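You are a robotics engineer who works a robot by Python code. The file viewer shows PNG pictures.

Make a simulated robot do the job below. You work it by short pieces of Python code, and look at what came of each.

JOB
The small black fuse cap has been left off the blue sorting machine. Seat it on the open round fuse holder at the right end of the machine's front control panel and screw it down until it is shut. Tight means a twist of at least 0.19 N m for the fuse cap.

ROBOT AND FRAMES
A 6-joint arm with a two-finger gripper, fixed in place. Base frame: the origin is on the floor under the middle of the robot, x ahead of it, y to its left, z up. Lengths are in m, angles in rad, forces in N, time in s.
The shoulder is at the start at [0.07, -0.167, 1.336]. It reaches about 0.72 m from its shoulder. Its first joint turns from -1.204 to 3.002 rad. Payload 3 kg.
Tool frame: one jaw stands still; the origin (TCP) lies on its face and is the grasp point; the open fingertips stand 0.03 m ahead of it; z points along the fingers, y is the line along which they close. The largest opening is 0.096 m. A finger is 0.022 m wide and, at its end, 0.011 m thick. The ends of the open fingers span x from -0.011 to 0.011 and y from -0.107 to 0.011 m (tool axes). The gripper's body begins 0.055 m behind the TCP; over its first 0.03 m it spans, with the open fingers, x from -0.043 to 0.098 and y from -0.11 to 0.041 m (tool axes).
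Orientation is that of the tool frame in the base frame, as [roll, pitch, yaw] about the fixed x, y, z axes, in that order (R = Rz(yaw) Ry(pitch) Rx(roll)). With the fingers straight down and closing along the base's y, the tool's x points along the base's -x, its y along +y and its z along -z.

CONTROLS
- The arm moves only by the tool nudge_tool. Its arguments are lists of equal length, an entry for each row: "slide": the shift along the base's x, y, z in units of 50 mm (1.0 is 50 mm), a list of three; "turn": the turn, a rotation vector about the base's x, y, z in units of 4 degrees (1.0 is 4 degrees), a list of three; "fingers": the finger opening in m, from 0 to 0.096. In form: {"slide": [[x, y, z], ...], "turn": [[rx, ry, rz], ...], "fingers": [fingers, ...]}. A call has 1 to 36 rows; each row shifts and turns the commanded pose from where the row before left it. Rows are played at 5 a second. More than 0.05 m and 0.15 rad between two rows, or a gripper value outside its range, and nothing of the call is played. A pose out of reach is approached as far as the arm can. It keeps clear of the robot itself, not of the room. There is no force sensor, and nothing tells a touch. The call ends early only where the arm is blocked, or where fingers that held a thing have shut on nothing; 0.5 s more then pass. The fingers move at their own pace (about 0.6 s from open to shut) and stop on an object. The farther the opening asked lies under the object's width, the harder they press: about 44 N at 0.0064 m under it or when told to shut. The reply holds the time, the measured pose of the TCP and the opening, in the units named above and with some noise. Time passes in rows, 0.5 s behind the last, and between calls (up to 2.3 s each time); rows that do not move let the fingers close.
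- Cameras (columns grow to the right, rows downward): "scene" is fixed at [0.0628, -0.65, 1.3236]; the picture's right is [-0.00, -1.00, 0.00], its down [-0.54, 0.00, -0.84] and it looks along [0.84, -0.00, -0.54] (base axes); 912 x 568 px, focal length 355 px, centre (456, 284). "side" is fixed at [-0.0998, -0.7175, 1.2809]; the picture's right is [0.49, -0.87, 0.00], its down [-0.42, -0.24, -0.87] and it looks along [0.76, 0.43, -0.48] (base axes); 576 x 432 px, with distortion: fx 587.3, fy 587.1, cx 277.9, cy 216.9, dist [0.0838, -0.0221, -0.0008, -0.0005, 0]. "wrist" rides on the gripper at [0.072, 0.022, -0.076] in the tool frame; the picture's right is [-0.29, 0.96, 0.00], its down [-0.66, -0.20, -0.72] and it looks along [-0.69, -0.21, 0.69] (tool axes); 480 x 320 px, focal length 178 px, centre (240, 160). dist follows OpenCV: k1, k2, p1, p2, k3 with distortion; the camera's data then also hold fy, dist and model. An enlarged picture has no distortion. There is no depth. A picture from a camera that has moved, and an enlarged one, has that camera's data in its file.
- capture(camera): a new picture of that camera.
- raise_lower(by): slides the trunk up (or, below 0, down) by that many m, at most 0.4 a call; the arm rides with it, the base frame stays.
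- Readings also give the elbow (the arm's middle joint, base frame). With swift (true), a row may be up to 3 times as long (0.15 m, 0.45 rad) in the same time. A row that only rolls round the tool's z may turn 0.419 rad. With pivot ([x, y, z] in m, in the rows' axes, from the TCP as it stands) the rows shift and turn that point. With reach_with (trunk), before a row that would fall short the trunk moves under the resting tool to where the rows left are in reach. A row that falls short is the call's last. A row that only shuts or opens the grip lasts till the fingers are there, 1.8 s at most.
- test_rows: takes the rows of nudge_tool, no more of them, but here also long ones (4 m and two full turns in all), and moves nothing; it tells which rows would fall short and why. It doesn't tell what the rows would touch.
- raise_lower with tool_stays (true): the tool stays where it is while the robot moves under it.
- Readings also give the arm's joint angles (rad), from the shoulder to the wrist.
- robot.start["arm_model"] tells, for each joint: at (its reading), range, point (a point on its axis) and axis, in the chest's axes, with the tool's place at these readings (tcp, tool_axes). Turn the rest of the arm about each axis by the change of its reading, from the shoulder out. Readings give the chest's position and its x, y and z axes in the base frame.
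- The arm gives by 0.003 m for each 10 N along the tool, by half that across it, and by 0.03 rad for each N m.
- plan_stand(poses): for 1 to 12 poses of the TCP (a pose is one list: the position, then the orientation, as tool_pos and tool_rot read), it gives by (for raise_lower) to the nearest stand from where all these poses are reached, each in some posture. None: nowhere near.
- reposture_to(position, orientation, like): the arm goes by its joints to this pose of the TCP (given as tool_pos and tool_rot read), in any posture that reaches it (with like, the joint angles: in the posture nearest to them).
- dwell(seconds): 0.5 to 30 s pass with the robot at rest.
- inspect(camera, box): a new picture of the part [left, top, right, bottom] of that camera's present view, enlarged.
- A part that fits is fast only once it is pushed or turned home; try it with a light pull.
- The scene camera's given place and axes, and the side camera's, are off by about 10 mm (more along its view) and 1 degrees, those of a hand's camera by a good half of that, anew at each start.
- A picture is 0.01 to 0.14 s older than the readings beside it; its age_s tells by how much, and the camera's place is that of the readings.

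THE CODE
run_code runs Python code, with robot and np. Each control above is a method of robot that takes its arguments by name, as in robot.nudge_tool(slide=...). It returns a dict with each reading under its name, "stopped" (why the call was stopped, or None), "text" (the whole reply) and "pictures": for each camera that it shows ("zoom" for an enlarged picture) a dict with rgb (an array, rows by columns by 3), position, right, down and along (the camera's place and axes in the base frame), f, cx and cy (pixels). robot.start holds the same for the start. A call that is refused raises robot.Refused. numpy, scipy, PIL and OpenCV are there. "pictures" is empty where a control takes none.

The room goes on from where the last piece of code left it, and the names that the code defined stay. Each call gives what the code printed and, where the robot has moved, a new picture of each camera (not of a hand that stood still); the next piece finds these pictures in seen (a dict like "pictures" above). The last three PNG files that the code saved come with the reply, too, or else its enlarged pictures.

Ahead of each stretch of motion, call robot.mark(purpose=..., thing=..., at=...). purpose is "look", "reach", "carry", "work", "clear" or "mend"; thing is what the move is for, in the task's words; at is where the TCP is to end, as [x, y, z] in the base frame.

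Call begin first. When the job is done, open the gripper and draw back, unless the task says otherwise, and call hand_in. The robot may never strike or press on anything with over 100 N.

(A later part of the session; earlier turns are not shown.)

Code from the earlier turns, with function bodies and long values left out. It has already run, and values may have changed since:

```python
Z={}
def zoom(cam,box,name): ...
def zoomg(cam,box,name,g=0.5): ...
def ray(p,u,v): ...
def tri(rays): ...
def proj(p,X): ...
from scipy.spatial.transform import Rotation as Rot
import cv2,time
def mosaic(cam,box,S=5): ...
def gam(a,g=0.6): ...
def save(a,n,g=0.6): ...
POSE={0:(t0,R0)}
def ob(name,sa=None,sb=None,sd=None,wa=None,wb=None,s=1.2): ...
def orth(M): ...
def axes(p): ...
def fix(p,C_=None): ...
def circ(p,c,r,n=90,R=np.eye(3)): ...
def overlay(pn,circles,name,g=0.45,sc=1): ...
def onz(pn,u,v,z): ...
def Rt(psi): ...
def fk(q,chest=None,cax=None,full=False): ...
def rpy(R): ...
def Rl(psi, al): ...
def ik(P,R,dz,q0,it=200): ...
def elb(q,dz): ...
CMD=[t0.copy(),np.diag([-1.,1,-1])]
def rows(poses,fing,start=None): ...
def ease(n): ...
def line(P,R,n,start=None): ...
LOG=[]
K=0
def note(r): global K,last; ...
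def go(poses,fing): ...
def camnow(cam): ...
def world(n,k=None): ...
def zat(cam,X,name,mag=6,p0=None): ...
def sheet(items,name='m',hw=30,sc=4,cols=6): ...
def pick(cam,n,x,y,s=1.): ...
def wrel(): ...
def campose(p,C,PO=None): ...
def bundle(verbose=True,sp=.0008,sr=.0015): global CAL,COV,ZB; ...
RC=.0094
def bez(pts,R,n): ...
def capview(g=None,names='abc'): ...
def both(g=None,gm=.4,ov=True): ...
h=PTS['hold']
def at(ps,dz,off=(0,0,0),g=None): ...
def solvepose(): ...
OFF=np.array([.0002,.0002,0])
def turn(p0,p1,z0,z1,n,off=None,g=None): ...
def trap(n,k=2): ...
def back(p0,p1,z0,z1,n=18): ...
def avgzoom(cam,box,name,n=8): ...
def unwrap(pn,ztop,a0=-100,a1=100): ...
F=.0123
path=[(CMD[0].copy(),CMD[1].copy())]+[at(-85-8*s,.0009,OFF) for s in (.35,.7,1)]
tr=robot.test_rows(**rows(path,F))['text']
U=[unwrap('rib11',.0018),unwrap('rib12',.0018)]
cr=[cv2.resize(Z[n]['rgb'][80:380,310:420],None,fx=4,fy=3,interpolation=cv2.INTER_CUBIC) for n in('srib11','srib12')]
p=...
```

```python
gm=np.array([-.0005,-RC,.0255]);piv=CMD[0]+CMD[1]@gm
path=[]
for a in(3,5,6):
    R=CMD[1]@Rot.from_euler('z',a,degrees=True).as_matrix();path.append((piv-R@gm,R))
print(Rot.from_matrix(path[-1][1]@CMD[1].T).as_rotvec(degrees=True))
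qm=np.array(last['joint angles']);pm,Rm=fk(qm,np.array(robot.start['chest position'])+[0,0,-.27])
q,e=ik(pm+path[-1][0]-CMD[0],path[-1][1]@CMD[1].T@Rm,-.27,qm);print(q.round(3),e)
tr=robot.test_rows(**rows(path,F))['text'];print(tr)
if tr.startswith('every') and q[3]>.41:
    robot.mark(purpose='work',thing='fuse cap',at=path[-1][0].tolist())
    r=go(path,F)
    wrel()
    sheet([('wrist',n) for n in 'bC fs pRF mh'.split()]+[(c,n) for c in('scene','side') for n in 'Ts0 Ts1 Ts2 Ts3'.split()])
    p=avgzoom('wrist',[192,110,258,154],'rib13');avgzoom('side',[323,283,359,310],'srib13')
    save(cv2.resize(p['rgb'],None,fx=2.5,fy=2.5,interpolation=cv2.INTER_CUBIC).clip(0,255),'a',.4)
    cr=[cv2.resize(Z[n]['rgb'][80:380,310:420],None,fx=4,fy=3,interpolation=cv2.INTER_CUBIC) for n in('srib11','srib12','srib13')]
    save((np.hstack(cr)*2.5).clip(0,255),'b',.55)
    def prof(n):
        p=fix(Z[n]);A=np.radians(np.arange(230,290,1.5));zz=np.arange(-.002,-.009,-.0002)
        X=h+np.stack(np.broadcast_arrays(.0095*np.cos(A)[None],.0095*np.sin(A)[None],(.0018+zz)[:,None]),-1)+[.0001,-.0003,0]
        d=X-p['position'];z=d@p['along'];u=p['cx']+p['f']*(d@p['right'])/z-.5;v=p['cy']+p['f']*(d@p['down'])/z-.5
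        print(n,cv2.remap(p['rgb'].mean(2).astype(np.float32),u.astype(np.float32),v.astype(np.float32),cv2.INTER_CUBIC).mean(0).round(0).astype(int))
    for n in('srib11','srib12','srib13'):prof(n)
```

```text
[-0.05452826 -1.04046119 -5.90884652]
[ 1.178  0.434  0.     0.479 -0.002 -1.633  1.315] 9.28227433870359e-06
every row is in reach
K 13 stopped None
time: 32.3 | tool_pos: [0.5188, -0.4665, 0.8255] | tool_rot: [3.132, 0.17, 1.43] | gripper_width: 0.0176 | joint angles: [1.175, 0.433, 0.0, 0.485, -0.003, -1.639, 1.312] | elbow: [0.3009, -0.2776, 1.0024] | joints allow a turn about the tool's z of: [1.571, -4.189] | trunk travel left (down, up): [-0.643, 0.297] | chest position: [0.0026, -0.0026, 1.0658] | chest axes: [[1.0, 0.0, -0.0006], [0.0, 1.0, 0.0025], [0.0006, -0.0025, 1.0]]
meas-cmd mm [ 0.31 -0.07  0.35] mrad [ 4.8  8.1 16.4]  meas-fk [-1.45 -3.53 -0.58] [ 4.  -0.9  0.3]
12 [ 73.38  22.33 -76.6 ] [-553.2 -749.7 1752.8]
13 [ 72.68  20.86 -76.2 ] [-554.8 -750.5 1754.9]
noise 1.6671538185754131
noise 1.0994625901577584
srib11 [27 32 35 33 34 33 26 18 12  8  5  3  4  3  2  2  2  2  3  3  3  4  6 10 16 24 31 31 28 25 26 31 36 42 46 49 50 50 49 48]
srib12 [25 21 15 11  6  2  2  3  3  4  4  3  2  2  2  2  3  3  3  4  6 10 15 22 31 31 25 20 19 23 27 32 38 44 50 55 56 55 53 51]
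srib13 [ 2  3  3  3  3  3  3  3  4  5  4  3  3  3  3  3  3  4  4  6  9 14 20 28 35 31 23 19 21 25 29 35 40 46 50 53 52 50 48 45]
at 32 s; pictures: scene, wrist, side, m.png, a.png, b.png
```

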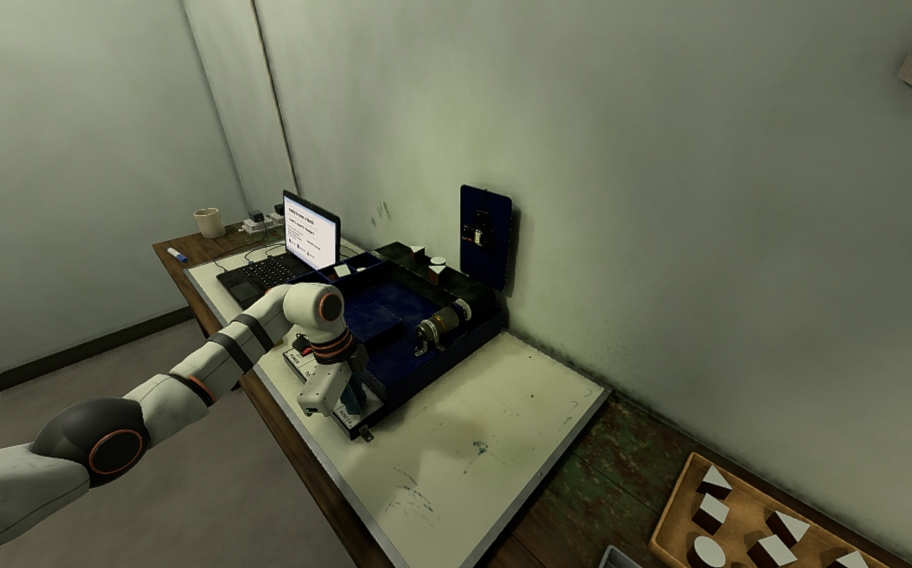

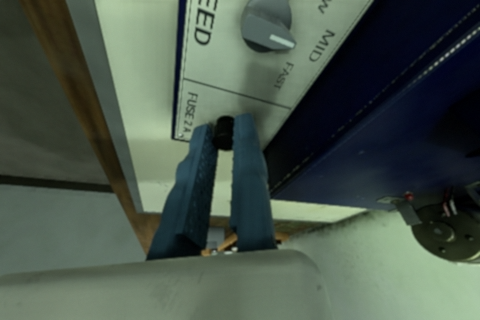

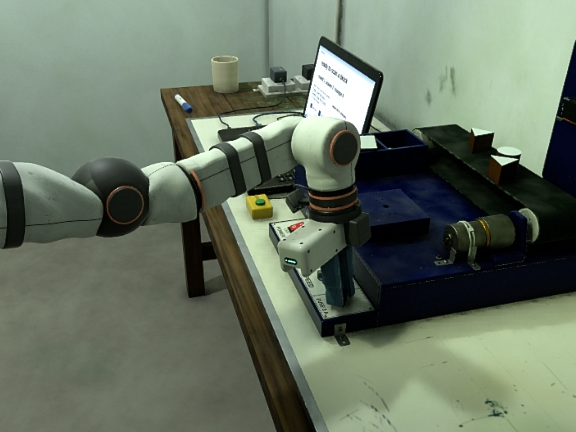

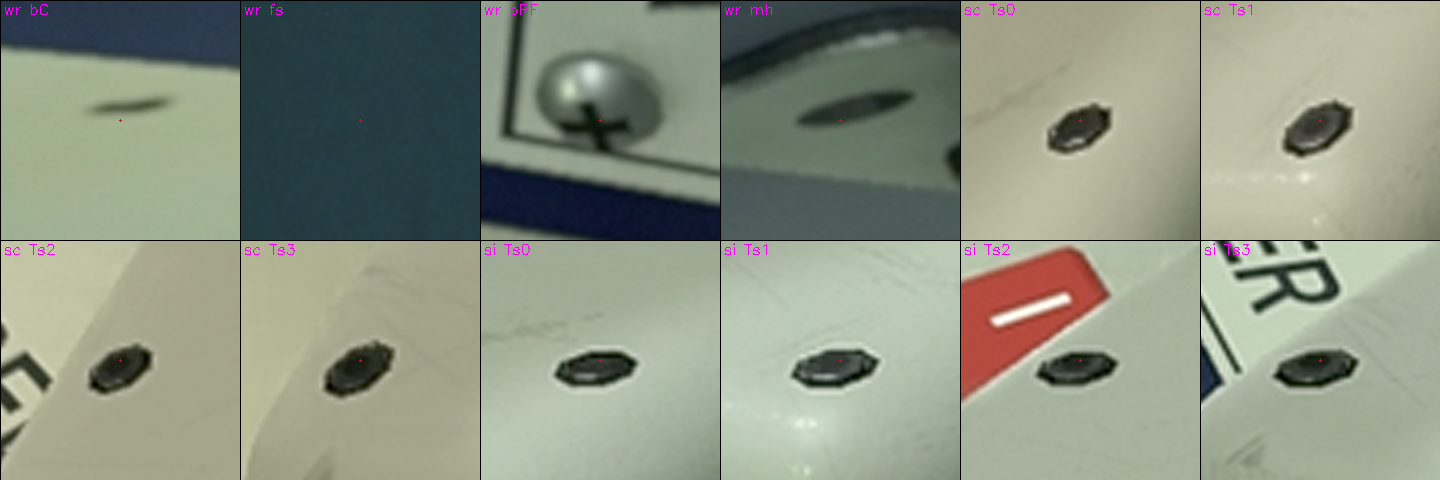

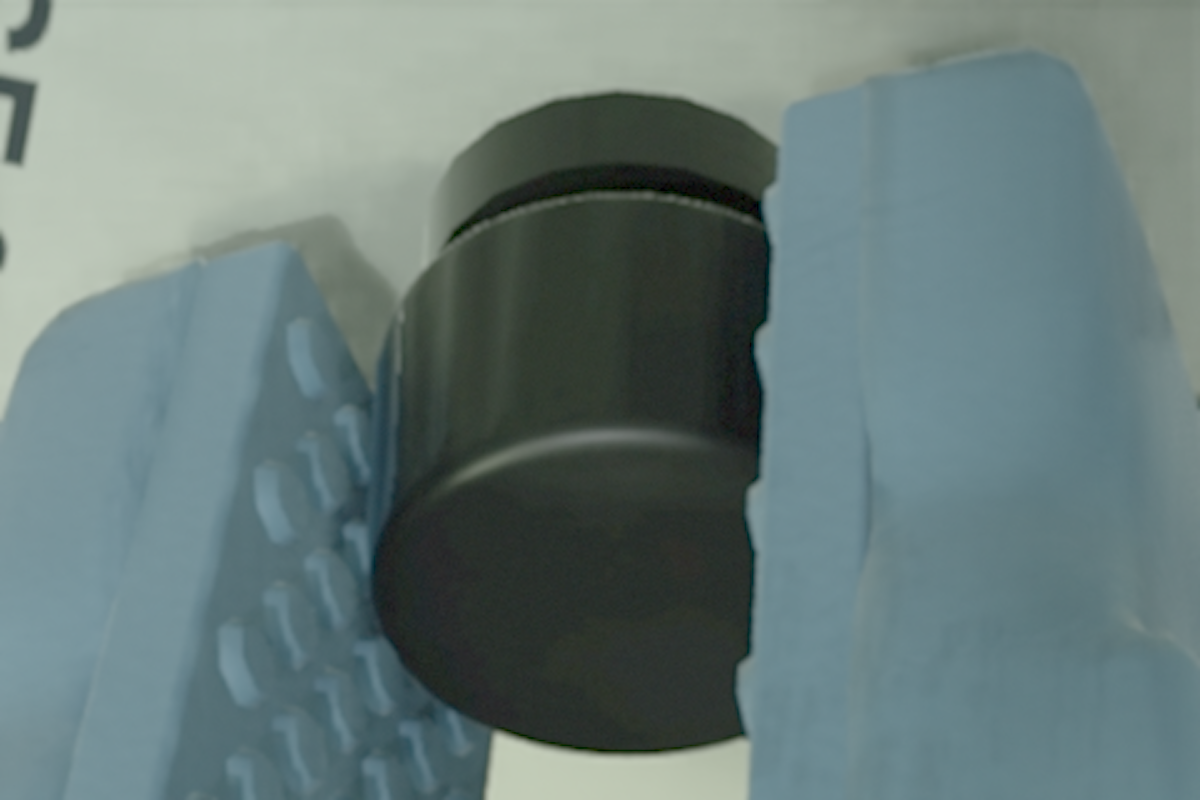

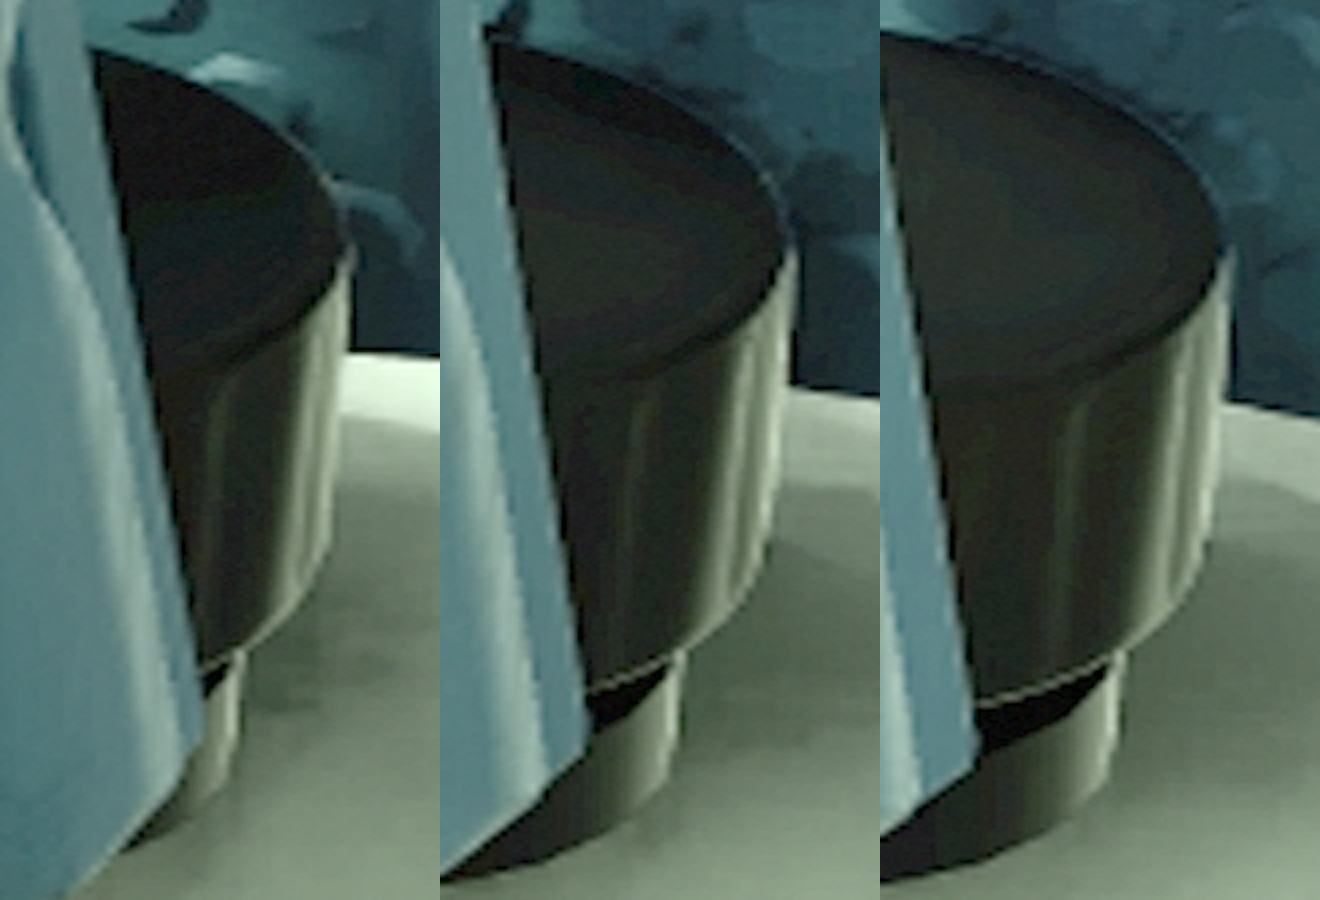

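```python
Pe=np.array([.45,-.465,.895])
robot.mark(purpose='clear',thing='fuse cap',at=Pe.tolist())
r=go([(CMD[0].copy(),CMD[1].copy())],.03)
Re=Rot.from_rotvec(np.radians(14)*np.array([-.57,-.82,0])).as_matrix()@CMD[1];print(Re[:,2])
y=CMD[1][:,1]
path=bez([CMD[0]+.003*y+[0,0,.015],CMD[0]+.003*y+[0,0,.06],Pe+[.04,0,0],Pe],Re,10)
w=Rot.from_matrix(Re@CMD[1].T).as_rotvec()
path=[(p,Rot.from_rotvec(w*s**1.5).as_matrix()@CMD[1]) for (p,_),s in zip(path,ease(10))]
fg=[.03]*5+[.04,.055,.07,.085,.096]
qm=np.array(last['joint angles']);pm,Rm=fk(qm,np.array(robot.start['chest position'])+[0,0,-.27]);q=qm
for (p,R),f in zip(path,fg):
    q,e=ik(pm+p-CMD[0],R,-.27,q);print(q.round(2),round(e,4),elb(q,-.27),'cap in tool',(R.T@(h+[0,0,.0018]-p)*1e3).round(1),'tip',(p+R@[0,-f-.011,.03]).round(3))
print(robot.test_rows(**rows(path,fg))['text'])
```

```text
K 14 stopped None
time: 33.5 | tool_pos: [0.5185, -0.4666, 0.8264] | tool_rot: [3.123, 0.17, 1.41] | gripper_width: 0.0296 | joint angles: [1.169, 0.435, 0.0, 0.497, 0.002, -1.641, 1.333] | elbow: [0.2997, -0.2751, 0.9983] | joints allow a turn about the tool's z of: [1.571, -4.189] | trunk travel left (down, up): [-0.643, 0.297] | chest position: [0.0006, -0.0015, 1.0653] | chest axes: [[1.0, 0.0001, -0.0012], [-0.0001, 1.0, 0.0024], [0.0012, -0.0024, 1.0]]
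meas-cmd mm [ 0.01 -0.17  1.25] mrad [ 3.5 -0.7 -2.1]  meas-fk [ 0.06 -4.33  0.76] [ 3.1 -1.8  2. ]
[ 0.1840533  -0.30766699 -0.93352311]
[ 1.17  0.44  0.    0.5   0.   -1.65  1.33] 0.0 [ 0.301 -0.278  0.998] cap in tool [ -1.2 -10.1  21.2] tip [ 0.478 -0.465  0.797]
[ 1.16  0.44  0.    0.54  0.   -1.67  1.33] 0.0 [ 0.3   -0.278  0.997] cap in tool [ -0.  -11.   27.2] tip [ 0.479 -0.466  0.803]
[ 1.14  0.44  0.    0.62  0.01 -1.71  1.33] 0.0 [ 0.297 -0.28   0.991] cap in tool [  2.3 -11.6  37.8] tip [ 0.479 -0.466  0.813]
[ 1.09  0.46  0.    0.76  0.03 -1.78  1.34] 0.0 [ 0.292 -0.283  0.981] cap in tool [  5.9 -10.5  51.8] tip [ 0.477 -0.466  0.827]
[ 1.02  0.48  0.    0.94  0.07 -1.86  1.36] 0.0 [ 0.283 -0.288  0.967] cap in tool [10.6 -6.3 66.1] tip [ 0.47  -0.467  0.84 ]
[ 0.92  0.52  0.    1.13  0.12 -1.93  1.39] 0.0 [ 0.269 -0.297  0.95 ] cap in tool [16.   1.7 77.9] tip [ 0.45  -0.466  0.849]
[ 0.82  0.57  0.    1.32  0.2  -1.98  1.44] 0.0 [ 0.25  -0.31   0.935] cap in tool [21.5 12.6 86.1] tip [ 0.421 -0.464  0.852]
[ 0.71  0.64  0.    1.48  0.29 -2.    1.52] 0.0 [ 0.228 -0.324  0.924] cap in tool [26.4 24.  91.3] tip [ 0.392 -0.462  0.85 ]
[ 0.62  0.71  0.    1.59  0.38 -2.01  1.59] 0.0 [ 0.209 -0.338  0.92 ] cap in tool [30.  32.7 94.2] tip [ 0.367 -0.461  0.845]
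[ 0.58  0.74  0.    1.64  0.41 -2.    1.62] 0.0 [ 0.201 -0.344  0.919] cap in tool [31.3 36.1 95.2] tip [ 0.353 -0.46   0.842]
every row is in reach
at 33 s; pictures: scene, wrist, side
```

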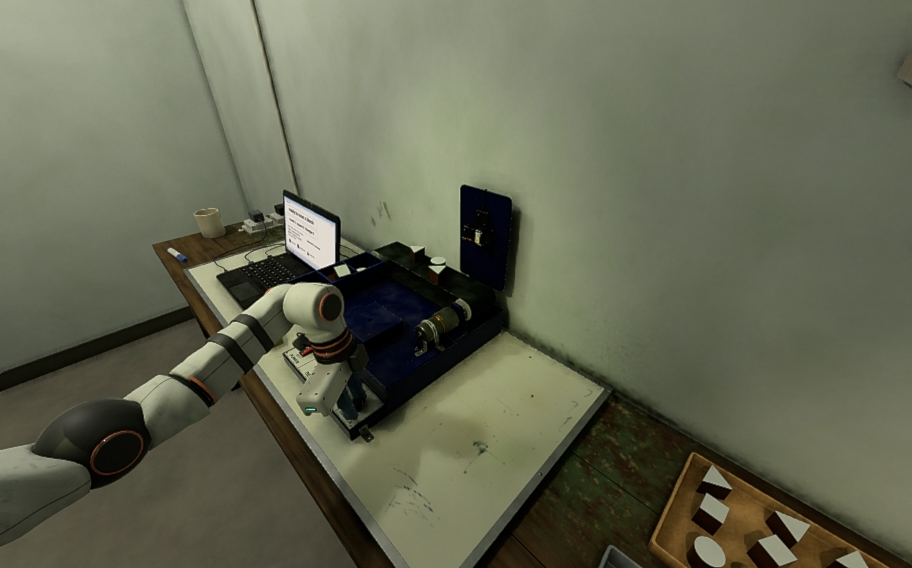

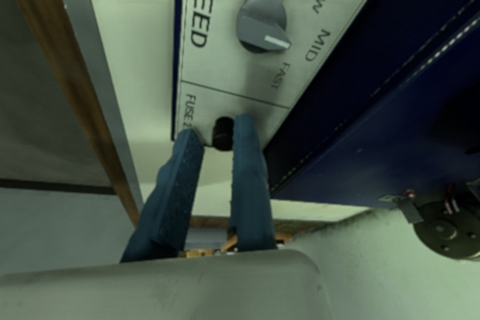

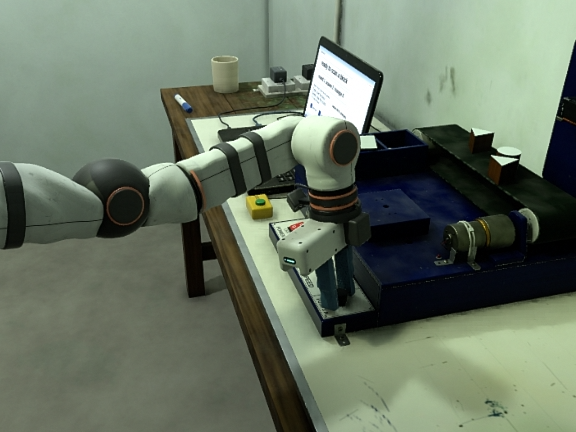

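```python
Re=Rot.from_rotvec(np.radians(17)*np.array([-.57,-.82,0])).as_matrix()@CMD[1]
Pe=np.array([.458,-.465,.895])
path=bez([CMD[0]+.004*y+[0,0,.015],CMD[0]+.003*y+[0,0,.06],Pe+[.035,0,0],Pe],Re,10)
w=Rot.from_matrix(Re@CMD[1].T).as_rotvec()
path=[(p,Rot.from_rotvec(w*s**1.4).as_matrix()@CMD[1]) for (p,_),s in zip(path,ease(10))]
tr=robot.test_rows(**rows(path,fg))['text'];print(tr)
if tr.startswith('every'):
    robot.mark(purpose='clear',thing='fuse cap',at=Pe.tolist())
    r=go(path,fg)
    avgzoom('side',[323,283,359,310],'srib15');prof('srib13');prof('srib15')
    save(np.hstack([Z['srib13']['rgb'],Z['srib15']['rgb']]),'a',.45)
    zoomg('side',[260,195,420,345],'b',.6)
    p=zat('wrist',h,'wend',mag=4);save(cv2.resize(p['rgb'],None,fx=2,fy=2,interpolation=cv2.INTER_CUBIC),'c',.5)
```

```text
every row is in reach
K 15 stopped None
time: 35.9 | tool_pos: [0.4579, -0.4628, 0.8948] | tool_rot: [2.847, 0.291, 1.351] | gripper_width: 0.0961 | joint angles: [0.572, 0.719, 0.0, 1.649, 0.37, -1.957, 1.621] | elbow: [0.2007, -0.3414, 0.9147] | joints allow a turn about the tool's z of: [1.396, -4.538] | trunk travel left (down, up): [-0.643, 0.297] | chest position: [0.0004, -0.0018, 1.0666] | chest axes: [[1.0, 0.0, -0.0006], [0.0, 1.0, 0.0025], [0.0006, -0.0025, 1.0]]
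meas-cmd mm [-0.1  2.2 -0.2] mrad [3.6 1.5 3.3]  meas-fk [ 0.47 -3.15 -1.66] [ 3.5 -0.6  1.1]
noise 1.0965846663608578
srib13 [ 2  3  3  3  3  3  3  3  4  5  4  3  3  3  3  3  3  4  4  6  9 14 20 28 35 31 23 19 21 25 29 35 40 46 50 53 52 50 48 45]
srib15 [ 3  3  2  2  2  2  3  3  3  4  6  5  4  3  3  3  3  3  4  5  8 13 20 29 40 45 41 32 29 32 37 40 45 52 60 68 75 82 87 90]
b (435, 576, 3) {'position': [-0.0998, -0.7175, 1.2809], 'right': [0.4941, -0.8694, 0.0], 'down': [-0.4215, -0.2395, -0.8746], 'along': [0.7604, 0.4321, -0.4848], 'f': 1708.9, 'cx': 108.1, 'cy': 63.7, 'age_s': 0.035}
at 36 s; pictures: scene, wrist, side, a.png, b.png, c.png
```

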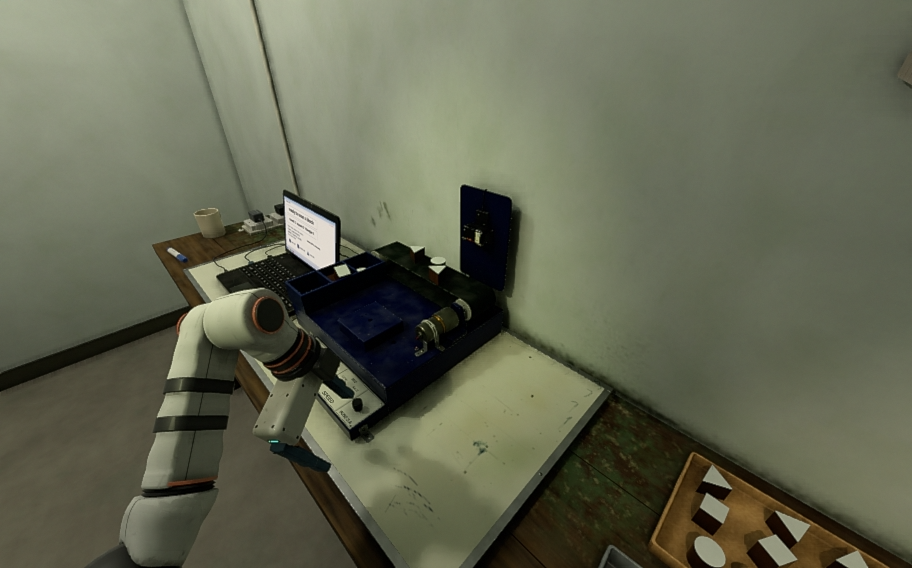

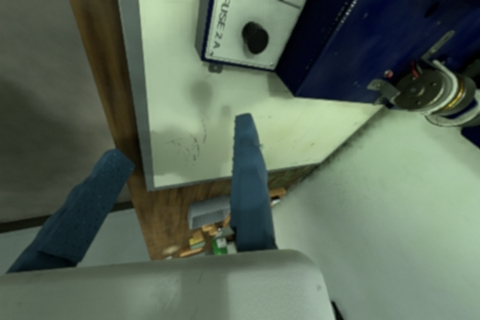

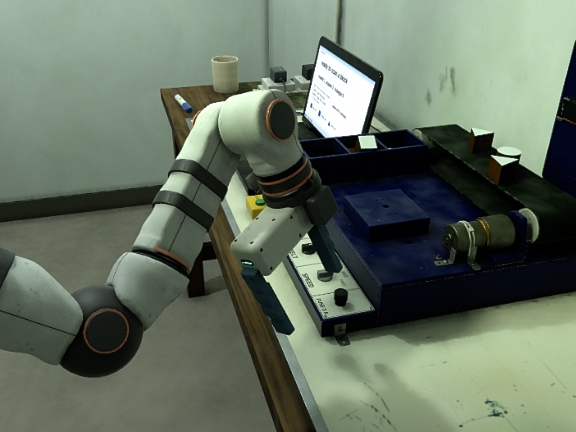

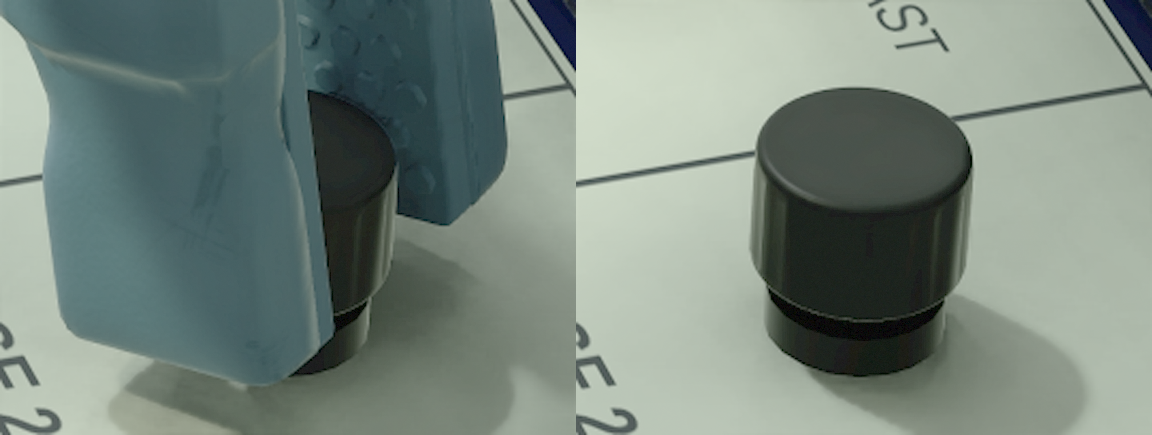

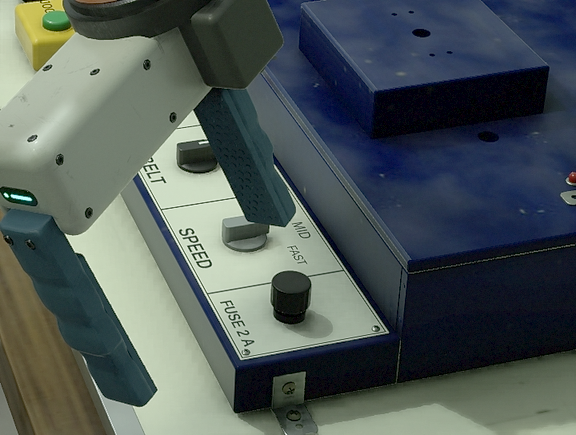

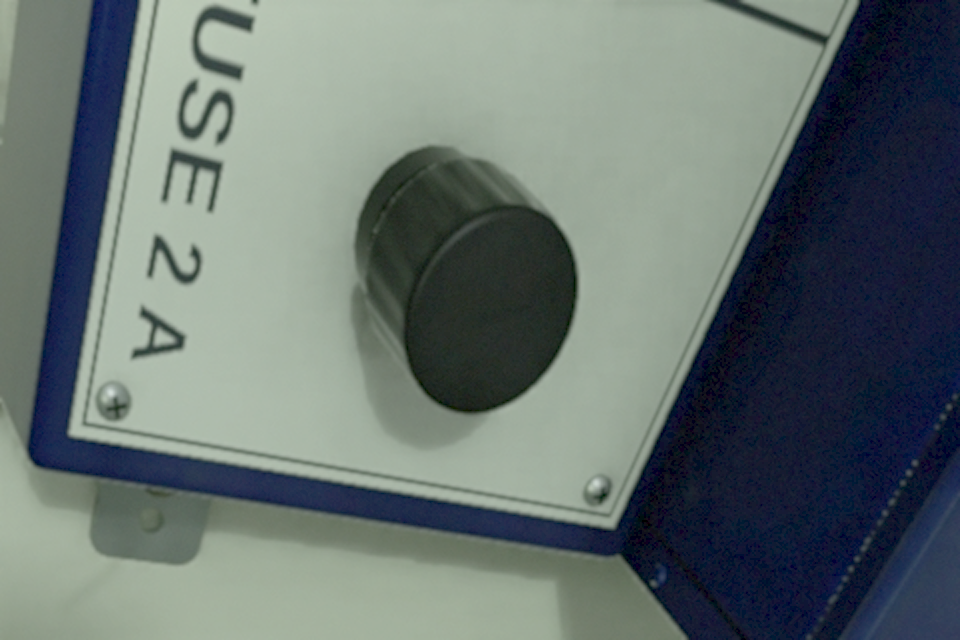

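Request:
hand_in()

```text
Handed in.
```

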